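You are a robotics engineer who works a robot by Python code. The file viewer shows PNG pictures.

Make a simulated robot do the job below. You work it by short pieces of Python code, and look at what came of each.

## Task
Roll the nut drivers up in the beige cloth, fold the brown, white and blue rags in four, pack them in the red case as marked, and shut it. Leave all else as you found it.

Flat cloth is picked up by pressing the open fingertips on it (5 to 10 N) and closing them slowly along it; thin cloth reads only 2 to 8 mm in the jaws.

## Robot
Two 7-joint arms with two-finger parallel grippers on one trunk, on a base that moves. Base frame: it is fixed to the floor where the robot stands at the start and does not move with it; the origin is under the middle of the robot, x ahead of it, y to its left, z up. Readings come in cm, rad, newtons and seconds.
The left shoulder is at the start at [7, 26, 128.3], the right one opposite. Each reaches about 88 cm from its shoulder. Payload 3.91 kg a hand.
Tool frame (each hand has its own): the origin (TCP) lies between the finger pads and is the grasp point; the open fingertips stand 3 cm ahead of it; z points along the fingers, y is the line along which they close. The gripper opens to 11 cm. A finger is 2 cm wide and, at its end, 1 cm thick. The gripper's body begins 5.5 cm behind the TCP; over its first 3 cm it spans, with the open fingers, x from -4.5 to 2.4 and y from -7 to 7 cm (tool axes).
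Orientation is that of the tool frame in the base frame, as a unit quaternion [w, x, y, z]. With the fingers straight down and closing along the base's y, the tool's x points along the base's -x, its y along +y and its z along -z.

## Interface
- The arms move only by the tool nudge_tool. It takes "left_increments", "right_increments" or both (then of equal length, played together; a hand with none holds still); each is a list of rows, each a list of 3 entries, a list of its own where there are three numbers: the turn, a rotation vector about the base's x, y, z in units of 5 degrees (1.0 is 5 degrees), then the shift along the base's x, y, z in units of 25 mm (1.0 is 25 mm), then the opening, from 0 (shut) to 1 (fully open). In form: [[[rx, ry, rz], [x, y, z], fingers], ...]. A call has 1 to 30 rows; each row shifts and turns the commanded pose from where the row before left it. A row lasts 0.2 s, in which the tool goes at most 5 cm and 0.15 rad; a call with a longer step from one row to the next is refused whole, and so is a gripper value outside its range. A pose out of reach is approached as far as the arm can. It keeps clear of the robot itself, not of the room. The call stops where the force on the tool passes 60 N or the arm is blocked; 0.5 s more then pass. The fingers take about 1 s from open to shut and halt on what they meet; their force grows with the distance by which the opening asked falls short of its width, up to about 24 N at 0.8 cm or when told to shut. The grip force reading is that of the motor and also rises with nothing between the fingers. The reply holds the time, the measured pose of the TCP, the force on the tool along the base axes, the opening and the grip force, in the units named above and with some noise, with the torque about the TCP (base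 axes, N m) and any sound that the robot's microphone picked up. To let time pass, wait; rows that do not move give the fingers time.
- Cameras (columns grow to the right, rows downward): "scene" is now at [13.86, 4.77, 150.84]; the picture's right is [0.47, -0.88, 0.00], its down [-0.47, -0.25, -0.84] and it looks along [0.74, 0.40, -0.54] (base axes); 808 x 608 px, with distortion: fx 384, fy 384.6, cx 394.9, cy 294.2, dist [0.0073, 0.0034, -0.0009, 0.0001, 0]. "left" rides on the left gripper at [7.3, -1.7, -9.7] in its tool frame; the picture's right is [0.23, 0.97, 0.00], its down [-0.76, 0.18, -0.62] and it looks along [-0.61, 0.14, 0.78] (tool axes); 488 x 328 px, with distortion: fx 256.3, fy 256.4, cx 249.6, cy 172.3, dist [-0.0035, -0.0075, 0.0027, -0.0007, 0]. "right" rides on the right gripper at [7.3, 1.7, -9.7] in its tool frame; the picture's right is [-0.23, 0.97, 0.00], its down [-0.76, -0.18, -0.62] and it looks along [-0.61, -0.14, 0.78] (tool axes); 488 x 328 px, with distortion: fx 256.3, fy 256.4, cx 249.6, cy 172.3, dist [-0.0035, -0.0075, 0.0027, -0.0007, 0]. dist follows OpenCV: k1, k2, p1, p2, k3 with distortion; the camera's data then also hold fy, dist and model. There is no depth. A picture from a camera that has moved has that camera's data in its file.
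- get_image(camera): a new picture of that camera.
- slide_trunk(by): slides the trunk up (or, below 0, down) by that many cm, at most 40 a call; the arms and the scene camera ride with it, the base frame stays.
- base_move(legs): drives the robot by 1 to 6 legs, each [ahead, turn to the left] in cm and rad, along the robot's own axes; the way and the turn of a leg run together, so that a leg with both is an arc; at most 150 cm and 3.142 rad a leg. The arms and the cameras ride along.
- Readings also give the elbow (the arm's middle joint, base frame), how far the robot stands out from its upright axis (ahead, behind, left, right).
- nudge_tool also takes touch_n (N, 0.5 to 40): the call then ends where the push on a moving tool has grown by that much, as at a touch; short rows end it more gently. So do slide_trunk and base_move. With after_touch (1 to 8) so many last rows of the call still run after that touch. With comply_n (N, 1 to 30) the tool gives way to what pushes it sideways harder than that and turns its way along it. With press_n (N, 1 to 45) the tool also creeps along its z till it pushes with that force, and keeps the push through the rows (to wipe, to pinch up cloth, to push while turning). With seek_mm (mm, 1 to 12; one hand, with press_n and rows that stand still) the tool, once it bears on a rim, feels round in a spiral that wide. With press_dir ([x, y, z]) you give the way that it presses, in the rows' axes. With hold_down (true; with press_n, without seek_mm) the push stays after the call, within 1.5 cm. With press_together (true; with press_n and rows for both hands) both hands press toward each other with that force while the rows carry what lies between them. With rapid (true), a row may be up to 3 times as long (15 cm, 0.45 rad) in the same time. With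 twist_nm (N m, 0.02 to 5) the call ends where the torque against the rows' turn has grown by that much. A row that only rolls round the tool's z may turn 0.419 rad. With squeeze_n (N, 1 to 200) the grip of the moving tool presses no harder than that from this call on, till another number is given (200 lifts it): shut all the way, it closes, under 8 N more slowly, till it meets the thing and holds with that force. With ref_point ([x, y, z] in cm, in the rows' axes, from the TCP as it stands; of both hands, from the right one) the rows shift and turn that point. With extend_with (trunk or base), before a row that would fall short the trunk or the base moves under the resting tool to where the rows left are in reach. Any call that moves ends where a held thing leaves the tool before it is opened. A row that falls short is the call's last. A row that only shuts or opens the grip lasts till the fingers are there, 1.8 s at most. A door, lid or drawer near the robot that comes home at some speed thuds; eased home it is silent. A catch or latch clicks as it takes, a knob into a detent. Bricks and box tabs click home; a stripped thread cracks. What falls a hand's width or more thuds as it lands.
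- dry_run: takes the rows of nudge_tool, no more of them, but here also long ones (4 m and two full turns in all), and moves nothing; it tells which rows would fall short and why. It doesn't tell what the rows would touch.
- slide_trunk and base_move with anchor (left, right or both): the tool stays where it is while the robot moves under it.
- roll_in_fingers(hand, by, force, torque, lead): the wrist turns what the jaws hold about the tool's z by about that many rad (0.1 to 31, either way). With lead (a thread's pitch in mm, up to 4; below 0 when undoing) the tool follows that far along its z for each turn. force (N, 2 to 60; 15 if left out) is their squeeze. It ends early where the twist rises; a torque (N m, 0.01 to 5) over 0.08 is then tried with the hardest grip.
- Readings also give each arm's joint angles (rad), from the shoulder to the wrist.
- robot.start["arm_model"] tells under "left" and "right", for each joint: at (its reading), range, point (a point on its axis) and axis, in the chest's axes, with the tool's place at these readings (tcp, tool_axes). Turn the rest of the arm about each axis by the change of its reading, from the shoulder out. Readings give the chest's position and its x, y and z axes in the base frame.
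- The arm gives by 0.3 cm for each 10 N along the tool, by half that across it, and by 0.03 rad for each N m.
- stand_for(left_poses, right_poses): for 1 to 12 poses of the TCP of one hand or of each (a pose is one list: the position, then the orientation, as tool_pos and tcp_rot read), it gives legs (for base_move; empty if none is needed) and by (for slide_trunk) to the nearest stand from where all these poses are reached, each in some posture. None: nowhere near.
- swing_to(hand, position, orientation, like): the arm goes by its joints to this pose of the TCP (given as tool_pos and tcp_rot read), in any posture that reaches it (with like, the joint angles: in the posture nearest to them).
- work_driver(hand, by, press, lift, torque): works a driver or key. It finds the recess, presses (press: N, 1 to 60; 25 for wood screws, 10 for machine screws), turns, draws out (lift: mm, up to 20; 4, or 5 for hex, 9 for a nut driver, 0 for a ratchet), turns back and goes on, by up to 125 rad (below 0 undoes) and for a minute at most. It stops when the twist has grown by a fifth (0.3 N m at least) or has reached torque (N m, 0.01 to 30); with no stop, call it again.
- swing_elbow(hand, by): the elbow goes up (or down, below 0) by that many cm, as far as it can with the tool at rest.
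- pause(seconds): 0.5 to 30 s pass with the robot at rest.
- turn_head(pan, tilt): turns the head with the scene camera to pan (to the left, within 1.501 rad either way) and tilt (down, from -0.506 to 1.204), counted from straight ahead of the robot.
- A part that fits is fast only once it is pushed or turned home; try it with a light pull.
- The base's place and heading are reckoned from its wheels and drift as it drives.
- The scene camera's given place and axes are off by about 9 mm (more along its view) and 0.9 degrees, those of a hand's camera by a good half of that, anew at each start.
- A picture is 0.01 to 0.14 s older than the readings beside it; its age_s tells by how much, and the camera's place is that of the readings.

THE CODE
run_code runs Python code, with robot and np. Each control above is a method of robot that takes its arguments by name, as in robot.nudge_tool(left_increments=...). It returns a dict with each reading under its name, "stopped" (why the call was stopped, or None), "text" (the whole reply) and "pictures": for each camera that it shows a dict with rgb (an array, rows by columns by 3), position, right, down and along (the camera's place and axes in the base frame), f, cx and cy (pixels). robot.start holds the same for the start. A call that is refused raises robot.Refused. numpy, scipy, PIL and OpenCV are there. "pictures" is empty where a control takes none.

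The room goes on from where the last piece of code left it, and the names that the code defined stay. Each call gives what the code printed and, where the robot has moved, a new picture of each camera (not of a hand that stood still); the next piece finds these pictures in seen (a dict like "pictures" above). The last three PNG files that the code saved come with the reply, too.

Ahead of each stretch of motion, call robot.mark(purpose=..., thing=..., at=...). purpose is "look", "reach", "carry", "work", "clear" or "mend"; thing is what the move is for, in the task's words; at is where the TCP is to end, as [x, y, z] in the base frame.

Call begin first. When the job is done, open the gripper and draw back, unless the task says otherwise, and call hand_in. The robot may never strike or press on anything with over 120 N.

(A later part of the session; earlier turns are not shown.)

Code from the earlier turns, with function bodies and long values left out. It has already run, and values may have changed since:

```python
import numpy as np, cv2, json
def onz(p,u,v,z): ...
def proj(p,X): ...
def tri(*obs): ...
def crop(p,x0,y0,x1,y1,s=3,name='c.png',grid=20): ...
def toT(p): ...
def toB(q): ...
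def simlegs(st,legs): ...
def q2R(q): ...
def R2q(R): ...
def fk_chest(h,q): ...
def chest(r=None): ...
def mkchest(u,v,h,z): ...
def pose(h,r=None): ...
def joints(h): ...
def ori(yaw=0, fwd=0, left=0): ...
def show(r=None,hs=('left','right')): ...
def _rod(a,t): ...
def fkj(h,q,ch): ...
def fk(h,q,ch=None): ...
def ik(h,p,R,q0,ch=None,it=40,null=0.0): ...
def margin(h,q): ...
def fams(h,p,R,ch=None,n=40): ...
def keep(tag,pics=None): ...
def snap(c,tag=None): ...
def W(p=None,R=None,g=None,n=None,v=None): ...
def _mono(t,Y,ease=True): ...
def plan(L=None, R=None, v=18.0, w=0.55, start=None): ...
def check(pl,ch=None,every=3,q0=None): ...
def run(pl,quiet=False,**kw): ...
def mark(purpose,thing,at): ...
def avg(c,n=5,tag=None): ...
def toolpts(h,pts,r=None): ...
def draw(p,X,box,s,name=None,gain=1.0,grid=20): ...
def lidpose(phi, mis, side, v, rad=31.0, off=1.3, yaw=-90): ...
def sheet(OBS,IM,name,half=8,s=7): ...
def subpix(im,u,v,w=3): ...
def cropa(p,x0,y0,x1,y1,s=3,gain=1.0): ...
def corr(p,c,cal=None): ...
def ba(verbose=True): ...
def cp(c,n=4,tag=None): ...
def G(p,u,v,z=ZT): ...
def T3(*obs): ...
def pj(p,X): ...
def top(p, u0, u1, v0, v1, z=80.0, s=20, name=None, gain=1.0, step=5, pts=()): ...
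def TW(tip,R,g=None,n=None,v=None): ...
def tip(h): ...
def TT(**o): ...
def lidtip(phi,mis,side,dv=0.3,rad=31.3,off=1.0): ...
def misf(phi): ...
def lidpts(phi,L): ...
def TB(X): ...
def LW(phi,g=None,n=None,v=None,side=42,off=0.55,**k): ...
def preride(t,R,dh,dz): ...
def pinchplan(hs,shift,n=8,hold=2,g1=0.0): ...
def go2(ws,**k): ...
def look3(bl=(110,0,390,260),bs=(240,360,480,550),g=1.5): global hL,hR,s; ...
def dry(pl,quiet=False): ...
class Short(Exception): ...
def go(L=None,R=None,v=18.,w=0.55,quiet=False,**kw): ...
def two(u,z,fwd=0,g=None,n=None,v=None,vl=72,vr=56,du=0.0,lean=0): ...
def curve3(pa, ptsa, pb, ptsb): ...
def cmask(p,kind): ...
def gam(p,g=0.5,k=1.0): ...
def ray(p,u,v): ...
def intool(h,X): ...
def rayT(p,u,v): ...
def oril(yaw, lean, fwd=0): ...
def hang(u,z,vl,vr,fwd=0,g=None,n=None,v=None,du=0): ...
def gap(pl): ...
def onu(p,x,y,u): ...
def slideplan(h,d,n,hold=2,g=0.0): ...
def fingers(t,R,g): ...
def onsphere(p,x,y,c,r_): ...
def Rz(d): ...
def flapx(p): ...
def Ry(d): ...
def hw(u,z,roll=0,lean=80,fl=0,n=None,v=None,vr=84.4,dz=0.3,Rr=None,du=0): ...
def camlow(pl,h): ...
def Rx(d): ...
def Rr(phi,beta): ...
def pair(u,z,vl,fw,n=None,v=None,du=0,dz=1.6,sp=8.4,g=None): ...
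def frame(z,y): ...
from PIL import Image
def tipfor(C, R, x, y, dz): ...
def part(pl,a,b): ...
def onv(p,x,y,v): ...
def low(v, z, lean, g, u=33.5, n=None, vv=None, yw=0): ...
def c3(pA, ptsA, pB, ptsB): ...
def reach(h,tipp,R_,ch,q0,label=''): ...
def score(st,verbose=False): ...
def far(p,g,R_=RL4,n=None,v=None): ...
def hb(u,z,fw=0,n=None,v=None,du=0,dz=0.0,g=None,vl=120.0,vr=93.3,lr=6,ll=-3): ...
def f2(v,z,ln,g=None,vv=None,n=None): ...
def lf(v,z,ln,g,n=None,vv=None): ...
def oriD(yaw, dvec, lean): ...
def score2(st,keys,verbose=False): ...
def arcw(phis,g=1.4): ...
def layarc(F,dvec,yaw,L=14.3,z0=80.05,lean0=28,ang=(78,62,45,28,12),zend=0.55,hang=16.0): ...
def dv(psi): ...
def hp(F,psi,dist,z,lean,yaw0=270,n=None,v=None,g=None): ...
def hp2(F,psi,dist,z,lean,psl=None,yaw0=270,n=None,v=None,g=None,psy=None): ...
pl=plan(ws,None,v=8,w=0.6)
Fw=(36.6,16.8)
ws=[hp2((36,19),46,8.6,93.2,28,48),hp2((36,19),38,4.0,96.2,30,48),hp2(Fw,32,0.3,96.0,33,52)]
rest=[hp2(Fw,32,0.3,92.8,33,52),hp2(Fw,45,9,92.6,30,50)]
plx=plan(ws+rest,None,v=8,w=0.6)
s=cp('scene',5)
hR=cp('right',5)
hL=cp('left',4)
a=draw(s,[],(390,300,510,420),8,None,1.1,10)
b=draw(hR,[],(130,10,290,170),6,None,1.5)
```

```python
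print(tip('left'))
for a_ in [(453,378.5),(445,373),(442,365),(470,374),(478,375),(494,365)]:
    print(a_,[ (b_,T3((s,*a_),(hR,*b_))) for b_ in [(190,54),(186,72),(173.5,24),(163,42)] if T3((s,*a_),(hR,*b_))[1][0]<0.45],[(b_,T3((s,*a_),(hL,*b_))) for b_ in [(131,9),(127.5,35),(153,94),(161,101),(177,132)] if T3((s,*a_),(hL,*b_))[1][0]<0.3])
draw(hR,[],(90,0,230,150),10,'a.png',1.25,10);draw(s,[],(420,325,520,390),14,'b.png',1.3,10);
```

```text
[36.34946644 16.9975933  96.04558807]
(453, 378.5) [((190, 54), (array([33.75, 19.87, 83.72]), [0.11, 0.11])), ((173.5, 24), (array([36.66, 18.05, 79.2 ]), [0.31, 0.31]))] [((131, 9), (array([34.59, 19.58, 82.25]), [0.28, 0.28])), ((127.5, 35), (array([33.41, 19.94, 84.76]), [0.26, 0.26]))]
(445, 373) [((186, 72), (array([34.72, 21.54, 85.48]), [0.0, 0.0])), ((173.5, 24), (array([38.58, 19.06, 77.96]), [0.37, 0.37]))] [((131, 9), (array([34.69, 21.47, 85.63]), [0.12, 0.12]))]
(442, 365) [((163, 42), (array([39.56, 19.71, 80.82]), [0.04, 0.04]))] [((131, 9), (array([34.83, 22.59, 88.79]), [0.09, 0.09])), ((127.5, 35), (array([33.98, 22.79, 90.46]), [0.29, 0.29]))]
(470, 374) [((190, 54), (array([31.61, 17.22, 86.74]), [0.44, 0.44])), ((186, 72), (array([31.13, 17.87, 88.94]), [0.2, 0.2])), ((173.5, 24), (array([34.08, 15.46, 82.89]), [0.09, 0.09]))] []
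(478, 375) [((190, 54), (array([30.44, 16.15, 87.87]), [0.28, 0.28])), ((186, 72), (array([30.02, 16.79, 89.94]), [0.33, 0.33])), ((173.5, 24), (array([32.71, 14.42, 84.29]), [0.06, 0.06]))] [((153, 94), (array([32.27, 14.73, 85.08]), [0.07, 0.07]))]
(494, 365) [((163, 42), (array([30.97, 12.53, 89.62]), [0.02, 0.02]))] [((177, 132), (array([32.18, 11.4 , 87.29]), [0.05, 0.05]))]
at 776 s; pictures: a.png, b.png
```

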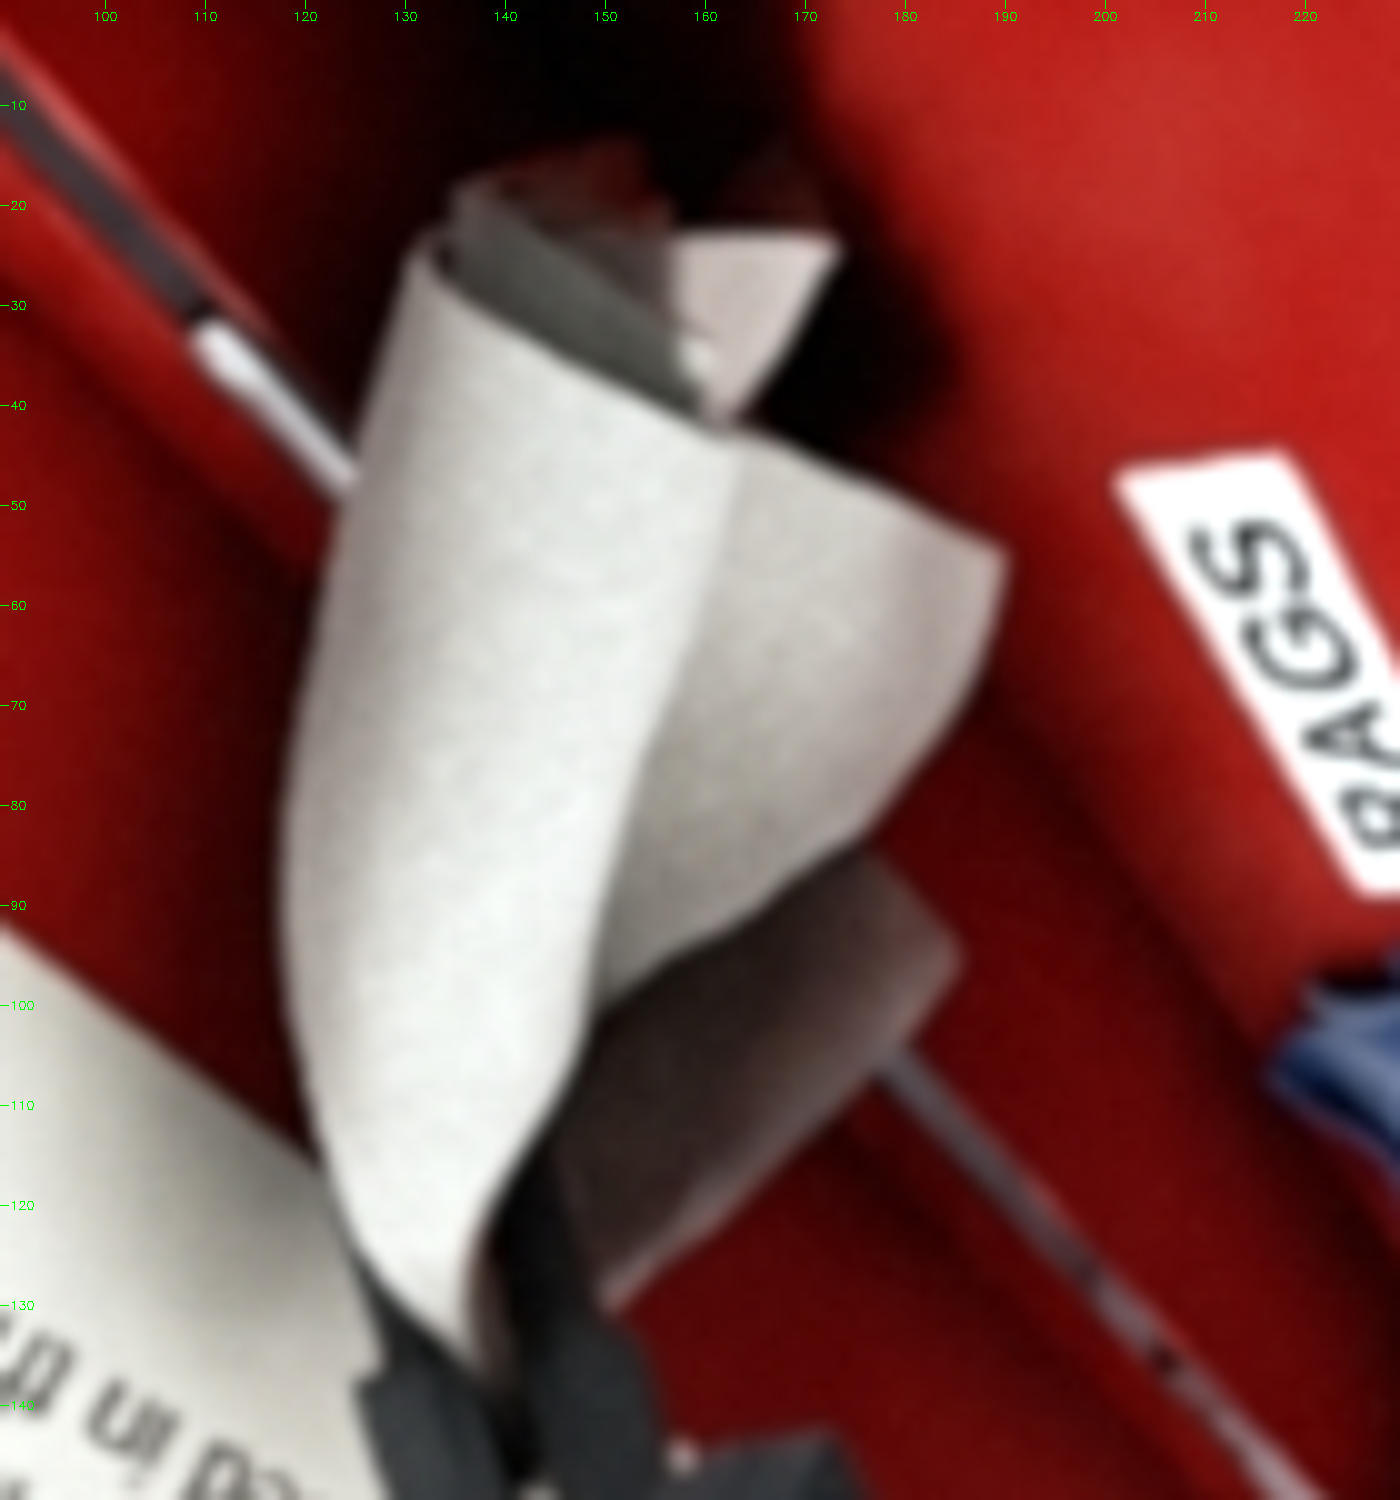

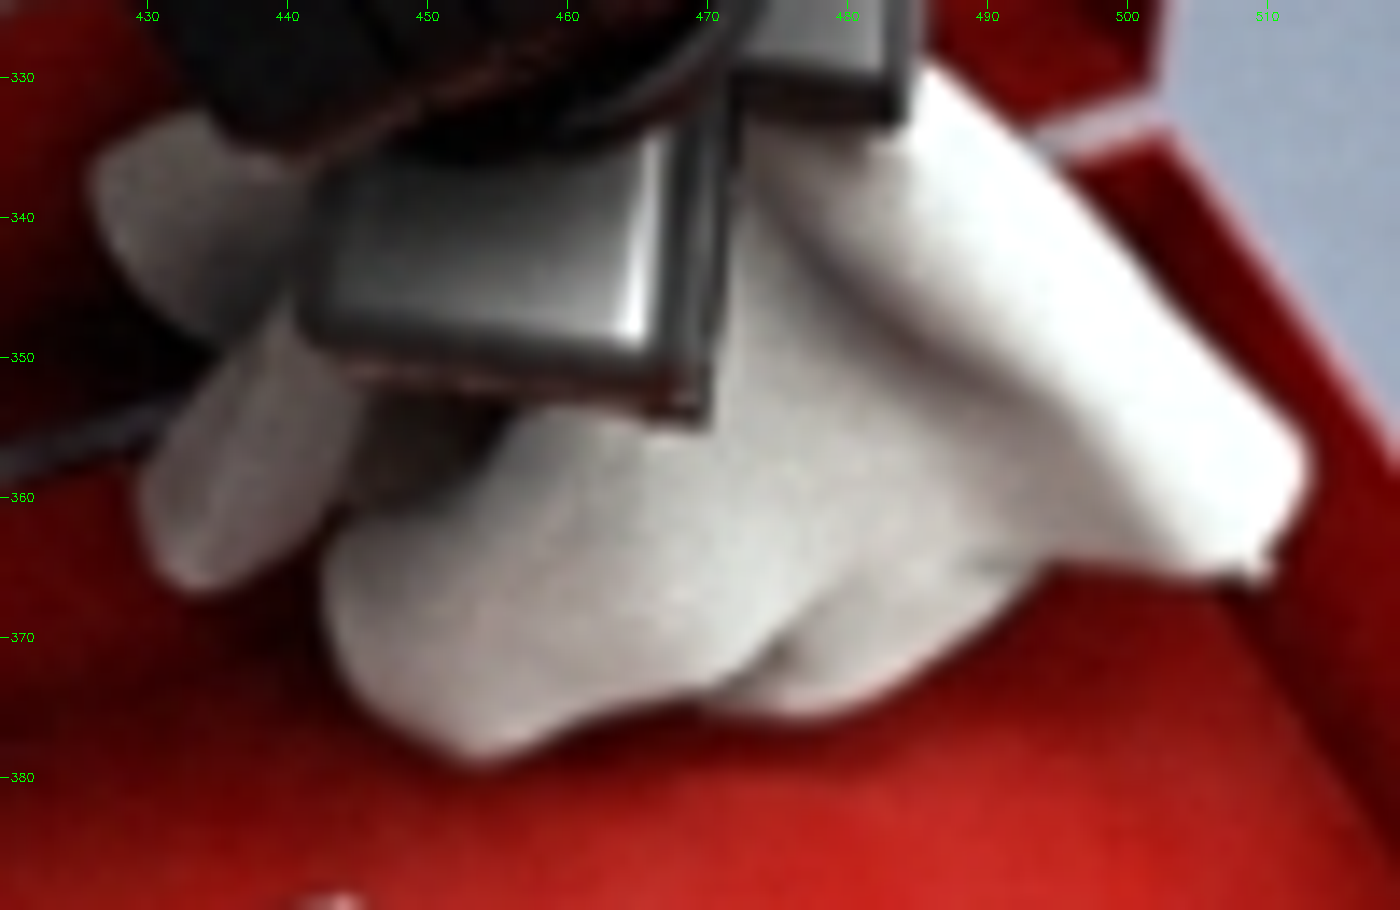

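```python
def fp(F,az,dist,z,lean,n=None,v=None,g=None):
    # near-to-far lay-down; az from +u toward +v; tool +y leads
    d=np.array([np.cos(np.radians(az)),np.sin(np.radians(az))]);return TW([F[0]+d[0]*dist,F[1]+d[1]*dist,z],oriD(270+az,d,lean),g,n,v)
Fw=(23.6,18.4)
ws=[TW([30,18,100],ori(272,10,-24)),fp(Fw,45,-1.0,99.5,22)]
ws[-1]=TW([23.3,16.6,99.3],ori(315,-10,-22))
rest=[TW([23.3,16.6,94.7],ori(315,-10,-22)),fp(Fw,45,4.5,94.3,20),fp(Fw,45,8.5,92.2,15),fp(Fw,45,11.5,89.5,12),fp(Fw,45,13.6,86,8),fp(Fw,45,14.8,82.3,3),fp(Fw,45,18,85,-10)]
plx=plan(ws+rest,None,v=8,w=0.6);check(plx);print(dry(plx))
q=joints('left')
for w_ in ws+rest:
    q,e,er=ik('left',w_['p'],w_['R'],q,None,60,0.1);P_,R_,pts_=fk('left',q);print(round(e+20*er,2),round(margin('left',q),2),q.round(2),'wrist',pts_[5].round(1),'elb',pts_[3].round(0))
```

```text
left rows 36 worst (np.float64(2.58), 36) min margin 0.04 q end [ 1.38 -0.36 -2.53  0.77 -0.83  0.32  2.49] elbow [ 21.  48. 125.] [ 27.  54. 129.]
DRY(x2): ['every row is in reach']
True
0.0 0.25 [ 1.34 -0.15 -1.58  1.17 -1.07 -0.4   1.54] wrist [ 26.3  26.9 119.8] elb [ 27.  53. 129.]
0.0 0.16 [ 1.3  -0.24 -1.48  0.97 -1.17 -0.1   2.22] wrist [ 27.   24.8 119.4] elb [ 25.  51. 128.]
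0.0 0.14 [ 1.21 -0.26 -1.48  0.85 -1.12 -0.13  2.1 ] wrist [ 27.   24.8 114.8] elb [ 24.  50. 125.]
0.0 0.12 [ 1.32 -0.28 -1.69  0.69 -1.18  0.18  2.08] wrist [ 32.1  26.9 115. ] elb [ 24.  50. 128.]
0.0 0.13 [ 1.31 -0.27 -1.76  0.64 -1.18  0.18  2.05] wrist [ 33.6  28.4 113.5] elb [ 24.  50. 128.]
0.0 0.11 [ 1.28 -0.29 -1.85  0.53 -1.15  0.22  1.99] wrist [ 35.   29.8 111. ] elb [ 23.  49. 126.]
0.01 0.04 [ 1.26 -0.36 -2.19  0.44 -1.    0.42  2.11] wrist [ 35.4  30.2 107.8] elb [ 21.  48. 125.]
1.32 0.04 [ 1.27 -0.36 -2.53  0.6  -0.71  0.48  2.44] wrist [ 34.5  30.9 104.5] elb [ 22.  49. 125.]
2.58 0.04 [ 1.38 -0.36 -2.53  0.77 -0.83  0.32  2.49] wrist [ 33.4  30.9 107. ] elb [ 23.  48. 128.]
at 776 s; pictures: scene
```

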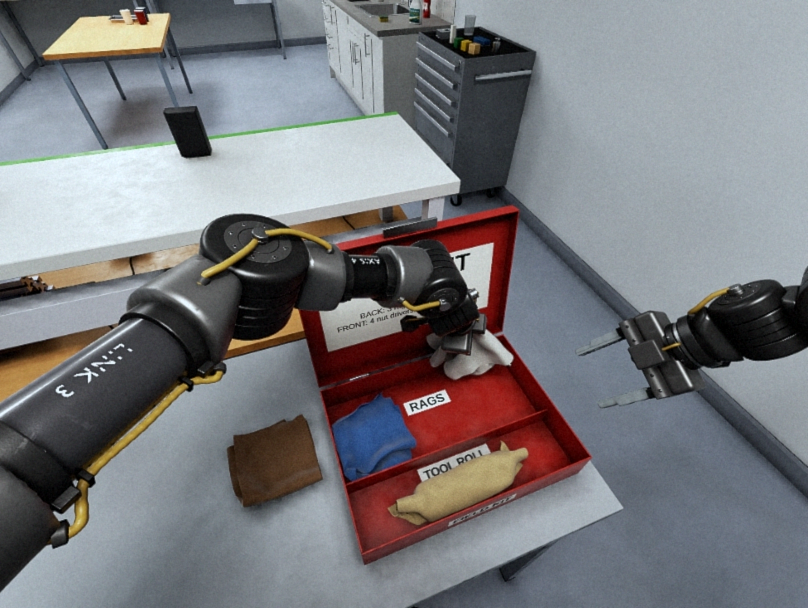

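```python
def fq(F,az,dist,z,fw,lf_,n=None,v=None,g=None):
    d=np.array([np.cos(np.radians(az)),np.sin(np.radians(az))]);return TW([F[0]+d[0]*dist,F[1]+d[1]*dist,z],ori(270+az,fw,lf_),g,n,v)
rest=[TW([23.3,16.6,94.7],ori(315,-10,-22)),fq(Fw,45,4.5,94.3,-12,-18),fq(Fw,45,8.5,92.2,-9,-16),fq(Fw,45,11.5,89.5,-6,-14),fq(Fw,45,13.6,86,-3,-12),fq(Fw,45,14.8,82.3,0,-10),fq(Fw,45,18,85,9,-3)]
for zc in (137.2,131):
    ch=mkchest(*chest()[0][:2],-0.326,zc);q=joints('left');print(zc)
    for w_ in ws+rest:
        q,e,er=ik('left',w_['p'],w_['R'],q,ch,60,0.1);P_,R_,pts_=fk('left',q,ch);print(round(e+20*er,2),round(margin('left',q),2),q.round(2),'wrist',pts_[5].round(1),'elb',pts_[3].round(0))
```

```text
137.2
0.0 0.25 [ 1.34 -0.15 -1.58  1.17 -1.07 -0.4   1.55] wrist [ 26.3  26.9 119.8] elb [ 27.  53. 129.]
0.0 0.16 [ 1.3  -0.24 -1.48  0.97 -1.17 -0.09  2.23] wrist [ 27.   24.8 119.4] elb [ 25.  51. 128.]
0.0 0.14 [ 1.21 -0.26 -1.48  0.85 -1.12 -0.13  2.1 ] wrist [ 27.   24.8 114.8] elb [ 24.  50. 125.]
0.0 0.22 [ 1.26 -0.18 -1.56  0.87 -1.16  0.01  2.11] wrist [ 31.3  28.3 114.8] elb [ 26.  53. 126.]
0.0 0.26 [ 1.25 -0.14 -1.59  0.86 -1.15 -0.03  2.06] wrist [ 33.   30.5 113.1] elb [ 27.  54. 125.]
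0.0 0.27 [ 1.21 -0.13 -1.58  0.8  -1.15 -0.1   1.97] wrist [ 34.   31.8 110.7] elb [ 26.  55. 124.]
0.0 0.25 [ 1.14 -0.15 -1.53  0.67 -1.13 -0.2   1.83] wrist [ 34.4  32.6 107.5] elb [ 25.  54. 122.]
0.0 0.2 [ 1.06 -0.21 -1.43  0.48 -1.06 -0.32  1.63] wrist [ 34.1  32.7 104. ] elb [ 23.  53. 120.]
0.0 0.26 [ 1.04 -0.15 -1.29  0.67 -1.17 -0.69  1.68] wrist [ 32.9  32.3 106.7] elb [ 24.  55. 119.]
131
0.0 0.25 [ 1.52 -0.15 -1.64  1.27 -1.1  -0.27  1.72] wrist [ 26.3  26.9 119.8] elb [ 28.  53. 129.]
0.0 0.18 [ 1.46 -0.22 -1.54  1.09 -1.17  0.03  2.4 ] wrist [ 27.   24.8 119.4] elb [ 26.  51. 127.]
0.0 0.17 [ 1.36 -0.23 -1.54  1.02 -1.15 -0.03  2.3 ] wrist [ 27.   24.8 114.8] elb [ 26.  51. 123.]
0.0 0.26 [ 1.41 -0.14 -1.62  1.04 -1.17  0.11  2.29] wrist [ 31.3  28.3 114.8] elb [ 28.  54. 125.]
0.0 0.3 [ 1.39 -0.1  -1.65  1.04 -1.17  0.07  2.24] wrist [ 33.   30.5 113.1] elb [ 29.  55. 124.]
0.0 0.29 [ 1.35 -0.08 -1.66  1.01 -1.17  0.    2.18] wrist [ 34.   31.8 110.7] elb [ 29.  56. 123.]
0.0 0.29 [ 1.28 -0.08 -1.64  0.93 -1.17 -0.1   2.08] wrist [ 34.4  32.6 107.5] elb [ 28.  56. 120.]
0.0 0.29 [ 1.2  -0.11 -1.57  0.81 -1.17 -0.23  1.96] wrist [ 34.1  32.7 104. ] elb [ 26.  55. 117.]
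0.0 0.19 [ 1.26 -0.11 -1.62  0.91 -1.27 -0.38  2.09] wrist [ 32.9  32.3 106.7] elb [ 27.  55. 119.]
at 776 s; pictures: none, as the robot has not moved
```

```python
mark('mend','white rag',ws[-1]['p'].tolist())
go(ws,None,v=10,w=0.6)
s=cp('scene',5);hR=cp('right',5);hL=cp('left',4)
a=draw(s,[],(420,340,560,480),7,None,1.1,10)[:960,:960];b=draw(hR,[],(170,0,330,160),6,None,1.3);Image.fromarray(np.hstack([a,b])).save('a.png');draw(hL,[],(60,0,360,220),5,'b.png',1.3);
```

```text
t 778.8 stopped None base [-19.   50.8] -0.326 chest z 137.19
left [ 23.84  17.7  102.05] z [-0.17 -0.37 -0.91] y [ 0.67  0.63 -0.38] F [ 0.4  0.2 -0.7] open 0.37 gf 24.1 q [ 1.26 -0.25 -1.38  0.94 -1.23 -0.18  2.17] elb [ 25.  51. 127.]
["left joints allow a turn about the tool's z of: [4.538, -1.222]", 'stops so far: 1']
at 780 s; pictures: scene, left, a.png, b.png
```

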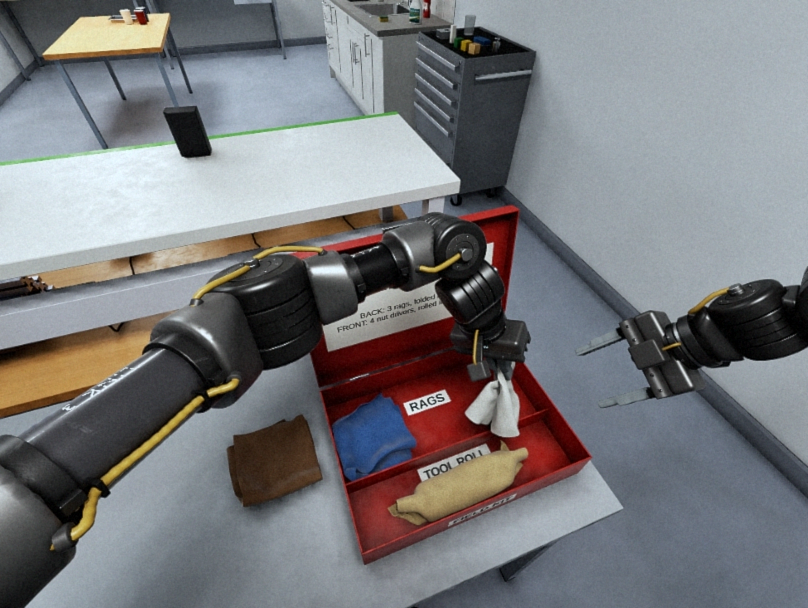

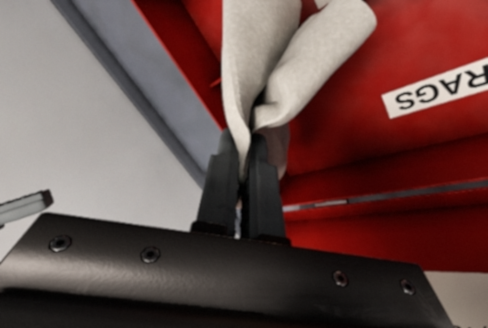

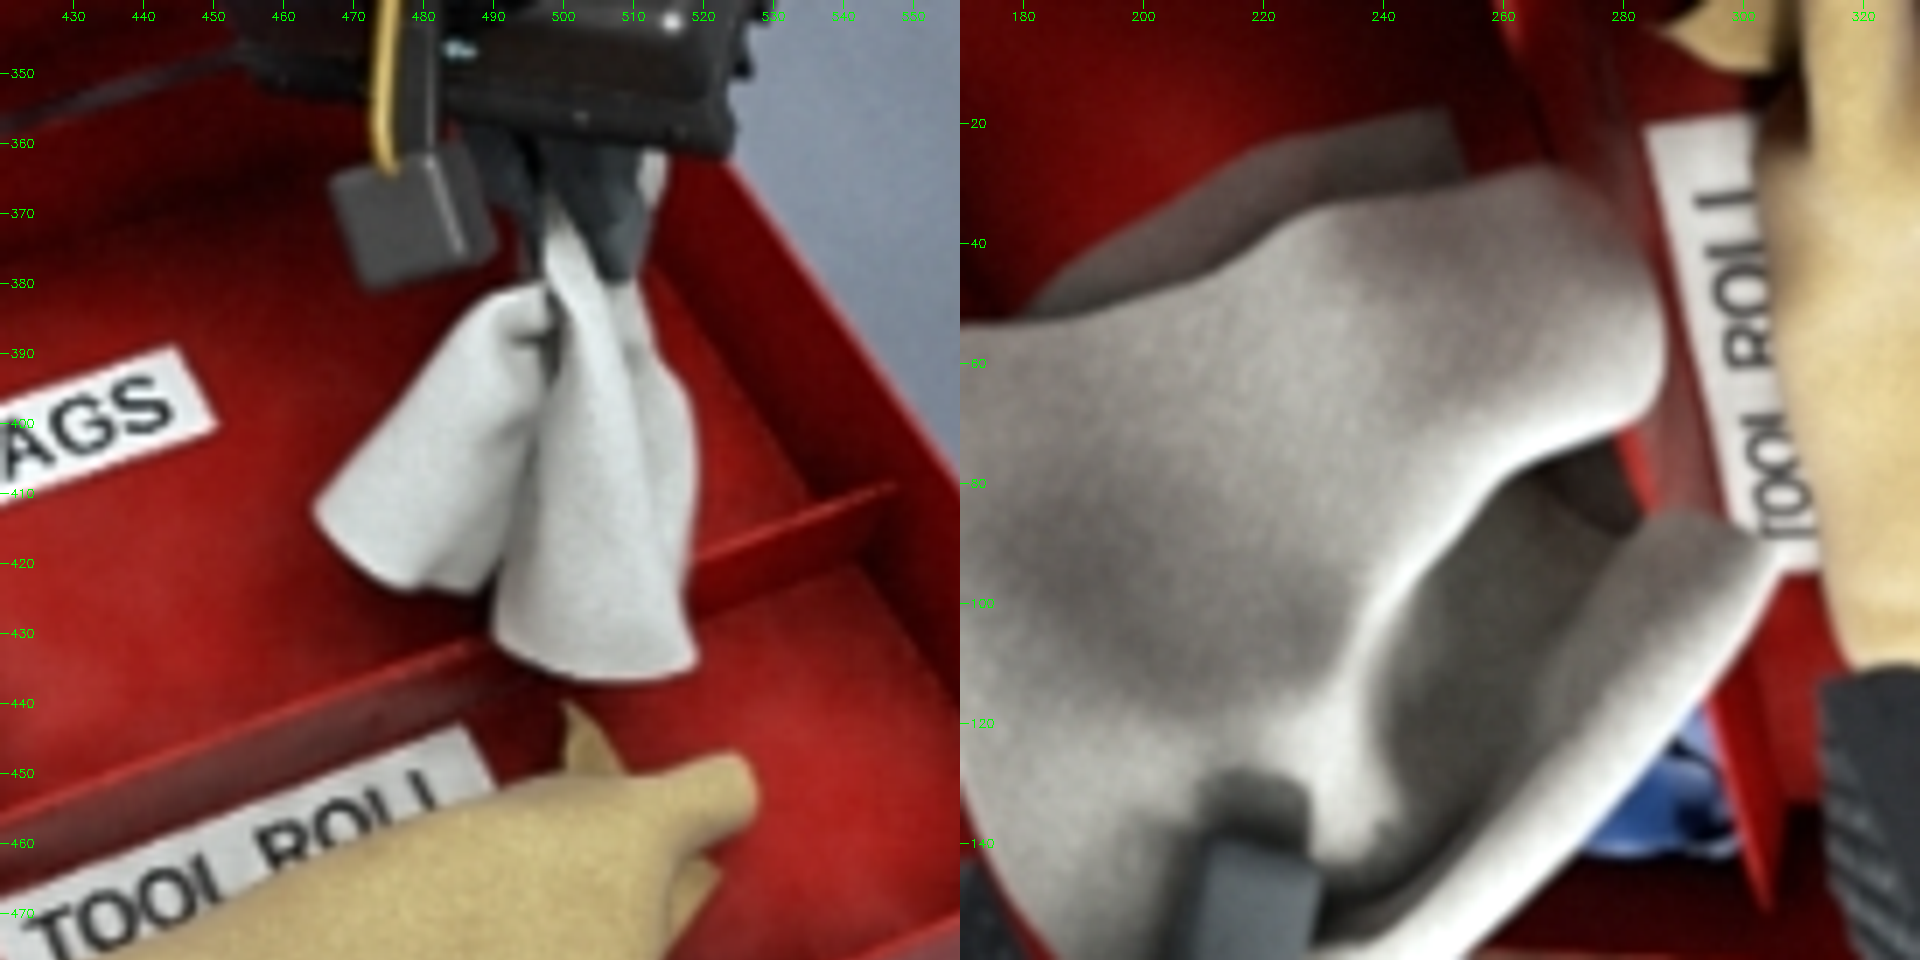

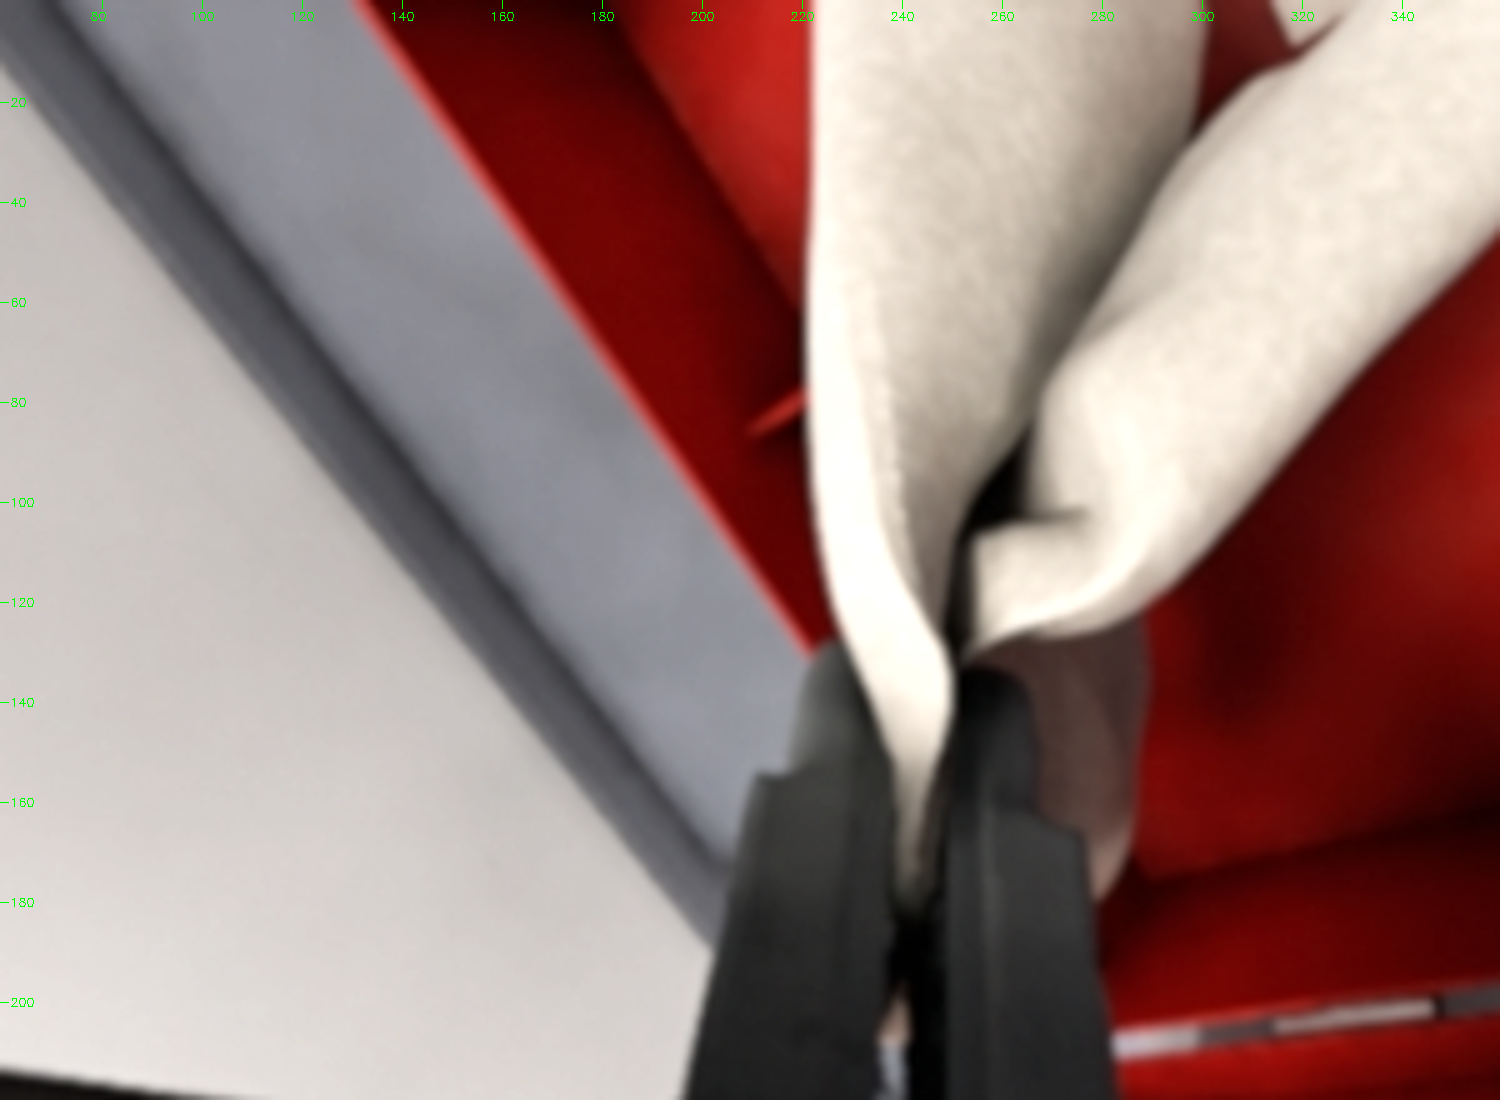

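```python
print(tip('left'))
for q in [(251,17),(268,27),(287,55),(228,33)]: print(q,onsphere(hR,*q,tip('left'),14.3),onsphere(hR,*q,tip('left'),15.5))
for q in [(487,424),(476,424),(464.5,413),(505,437),(519,434)]: print(q,[G(s,*q,z_) for z_ in (84,86,88,90,92)])
print(T3((s,487,424),(hL,319,8)),T3((s,505,437),(hR,305,92)),T3((s,464.5,413),(hL,376,20)))
draw(hL,[],(200,0,420,130),7,'a.png',1.1);draw(hR,[],(120,0,340,170),7,'b.png',1.5);
```

```text
[23.34149774 16.57985345 99.3105675 ]
(251, 17) [array([21.9, 14.1, 85.3]), array([16.1,  4.3, 98.6])] [array([22.5, 15.1, 83.9]), array([ 15.5,   3.2, 100. ])]
(268, 27) [array([20.3, 15.4, 85.4]), array([15.2,  4.8, 98.8])] [array([20.8, 16.5, 84. ]), array([ 14.7,   3.7, 100.1])]
(287, 55) [array([18.5, 19. , 86.1]), array([ 14.2,   5.6, 100. ])] [array([18.9, 20.1, 84.9]), array([ 13.8,   4.5, 101.1])]
(228, 33) [array([25.4, 15.8, 85.2]), array([ 16.8,   3.9, 100.1])] [array([26.1, 16.7, 84.1]), array([ 16.2,   3. , 101.2])]
(487, 424) [array([21.98, 17.87, 84.  ]), array([21.22, 18.66, 86.  ]), array([20.46, 19.45, 88.  ]), array([19.7 , 20.23, 90.  ]), array([18.93, 21.02, 92.  ])]
(476, 424) [array([22.67, 19.96, 84.  ]), array([21.89, 20.69, 86.  ]), array([21.11, 21.42, 88.  ]), array([20.33, 22.15, 90.  ]), array([19.55, 22.87, 92.  ])]
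(464.5, 413) [array([25.54, 21.11, 84.  ]), array([24.68, 21.8 , 86.  ]), array([23.82, 22.5 , 88.  ]), array([22.96, 23.2 , 90.  ]), array([22.1, 23.9, 92. ])]
(505, 437) [array([18.5 , 15.82, 84.  ]), array([17.83, 16.66, 86.  ]), array([17.16, 17.5 , 88.  ]), array([16.5 , 18.35, 90.  ]), array([15.83, 19.19, 92.  ])]
(519, 434) [array([18.17, 12.91, 84.  ]), array([17.51, 13.83, 86.  ]), array([16.85, 14.76, 88.  ]), array([16.2 , 15.68, 90.  ]), array([15.54, 16.6 , 92.  ])]
(array([19.35, 20.95, 91.11]), [0.29, 0.29]) (array([15.79, 19.05, 91.64]), [0.15, 0.15]) (array([21.44, 24.32, 93.4 ]), [0.09, 0.09])
at 780 s; pictures: a.png, b.png
```

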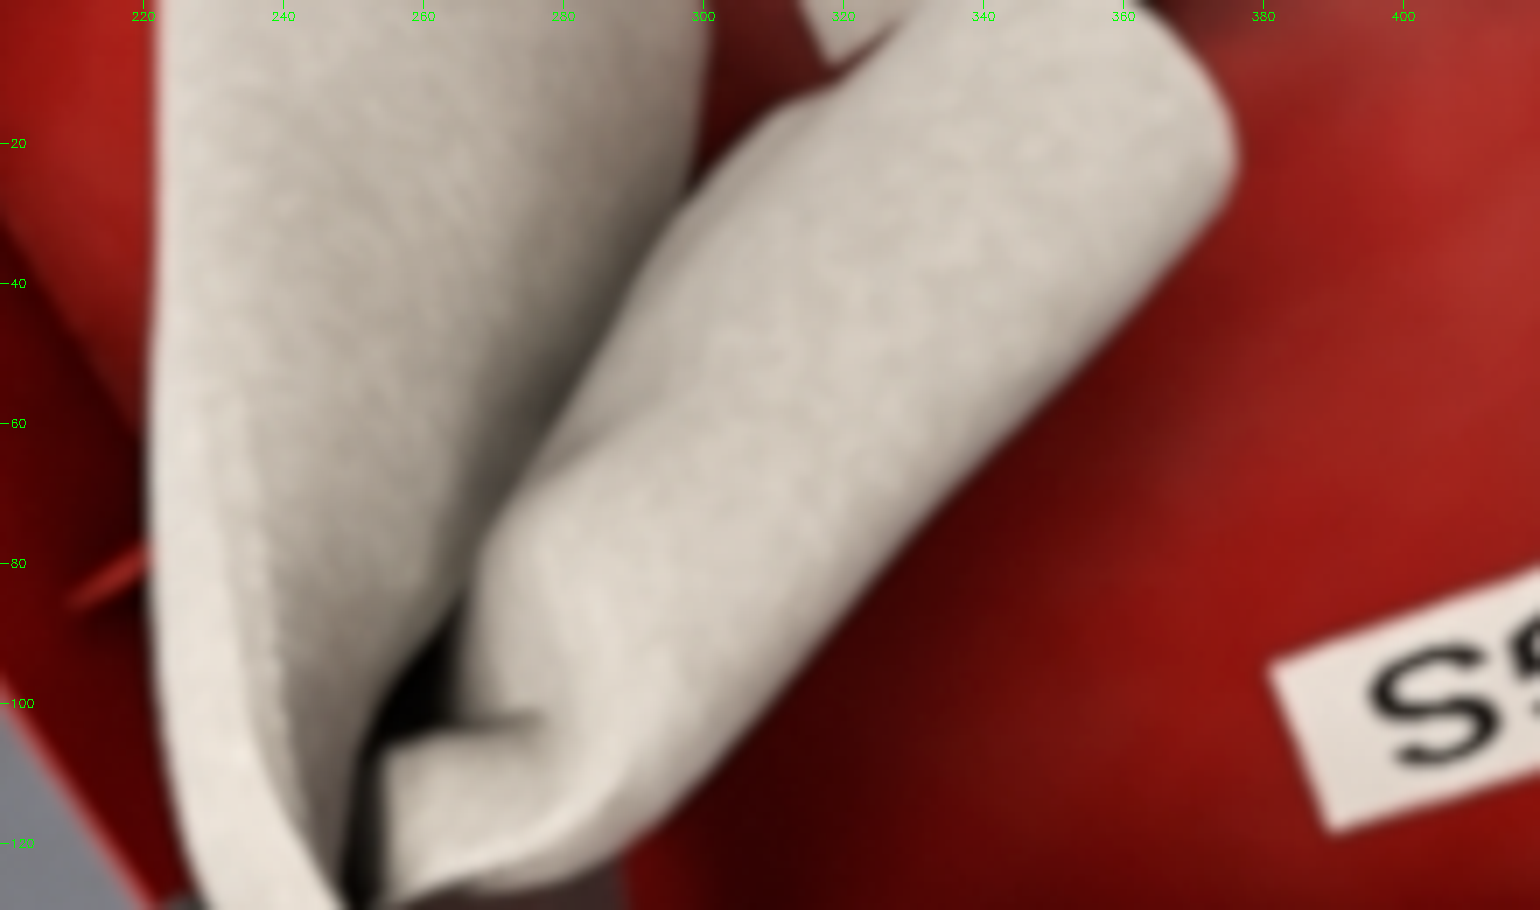

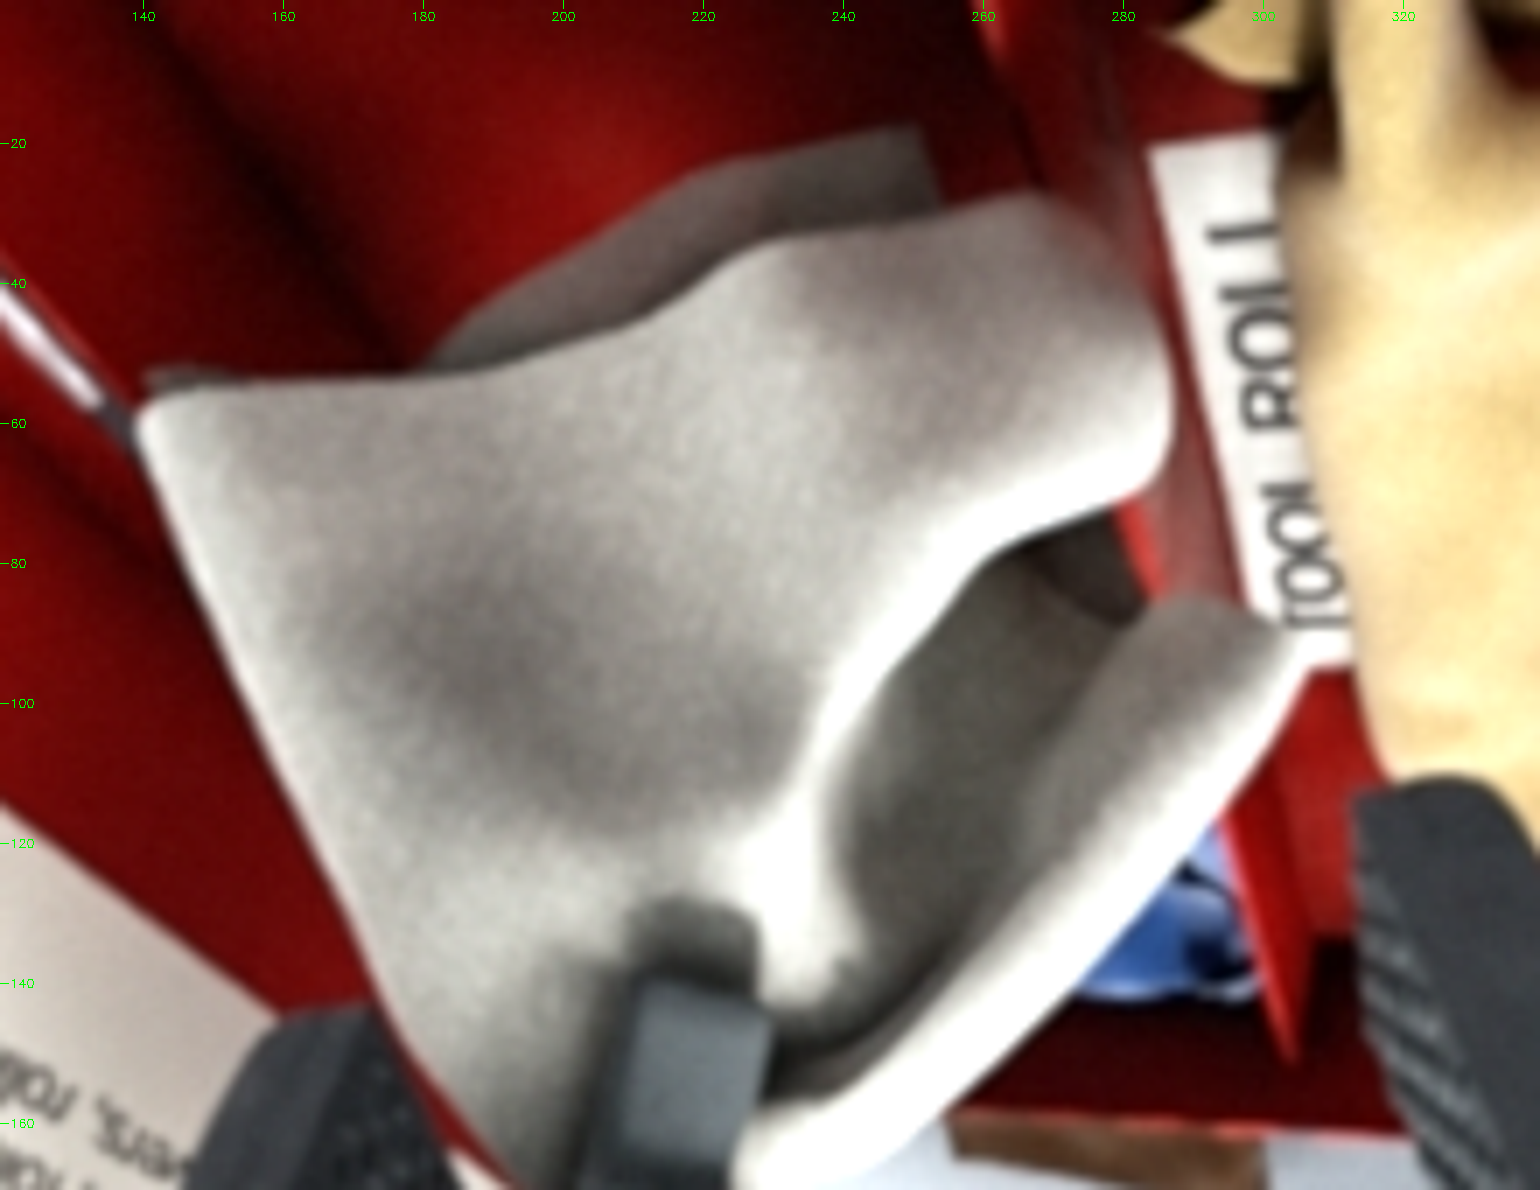

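```python
Fw=(22.6,17.6)
ws=[TW([24.8,16.9,98],ori(315,-10,-22)),TW([24.8,17.3,94.3],ori(315,-10,-22)),fq(Fw,45,5.4,93.6,-12,-18),fq(Fw,45,8.8,91.8,-9,-16),fq(Fw,45,11.6,89.2,-6,-14)]
mark('carry','white rag',fq(Fw,45,14.8,82.3,0,-10)['p'].tolist())
go(ws,None,v=8,w=0.6)
s=cp('scene',5);hR=cp('right',5);hL=cp('left',4)
a=draw(s,[],(390,340,530,480),7,None,1.1,10)[:960,:960];b=draw(hR,[],(160,0,320,160),6,None,1.3);Image.fromarray(np.hstack([a,b])).save('a.png');draw(hL,[],(60,0,440,220),4,'b.png',1.2);
```

```text
t 783.2 stopped None base [-19.   50.8] -0.326 chest z 137.33
left [31.09 26.54 92.1 ] z [-0.11 -0.25 -0.96] y [ 0.69  0.68 -0.25] F [ 0.6  0.2 -0.3] open 0.37 gf 23.7 q [ 1.18 -0.15 -1.54  0.78 -1.16 -0.14  1.95] elb [ 26.  54. 123.]
["left joints allow a turn about the tool's z of: [5.76, -1.745]", 'stops so far: 1']
at 783 s; pictures: scene, left, a.png, b.png
```

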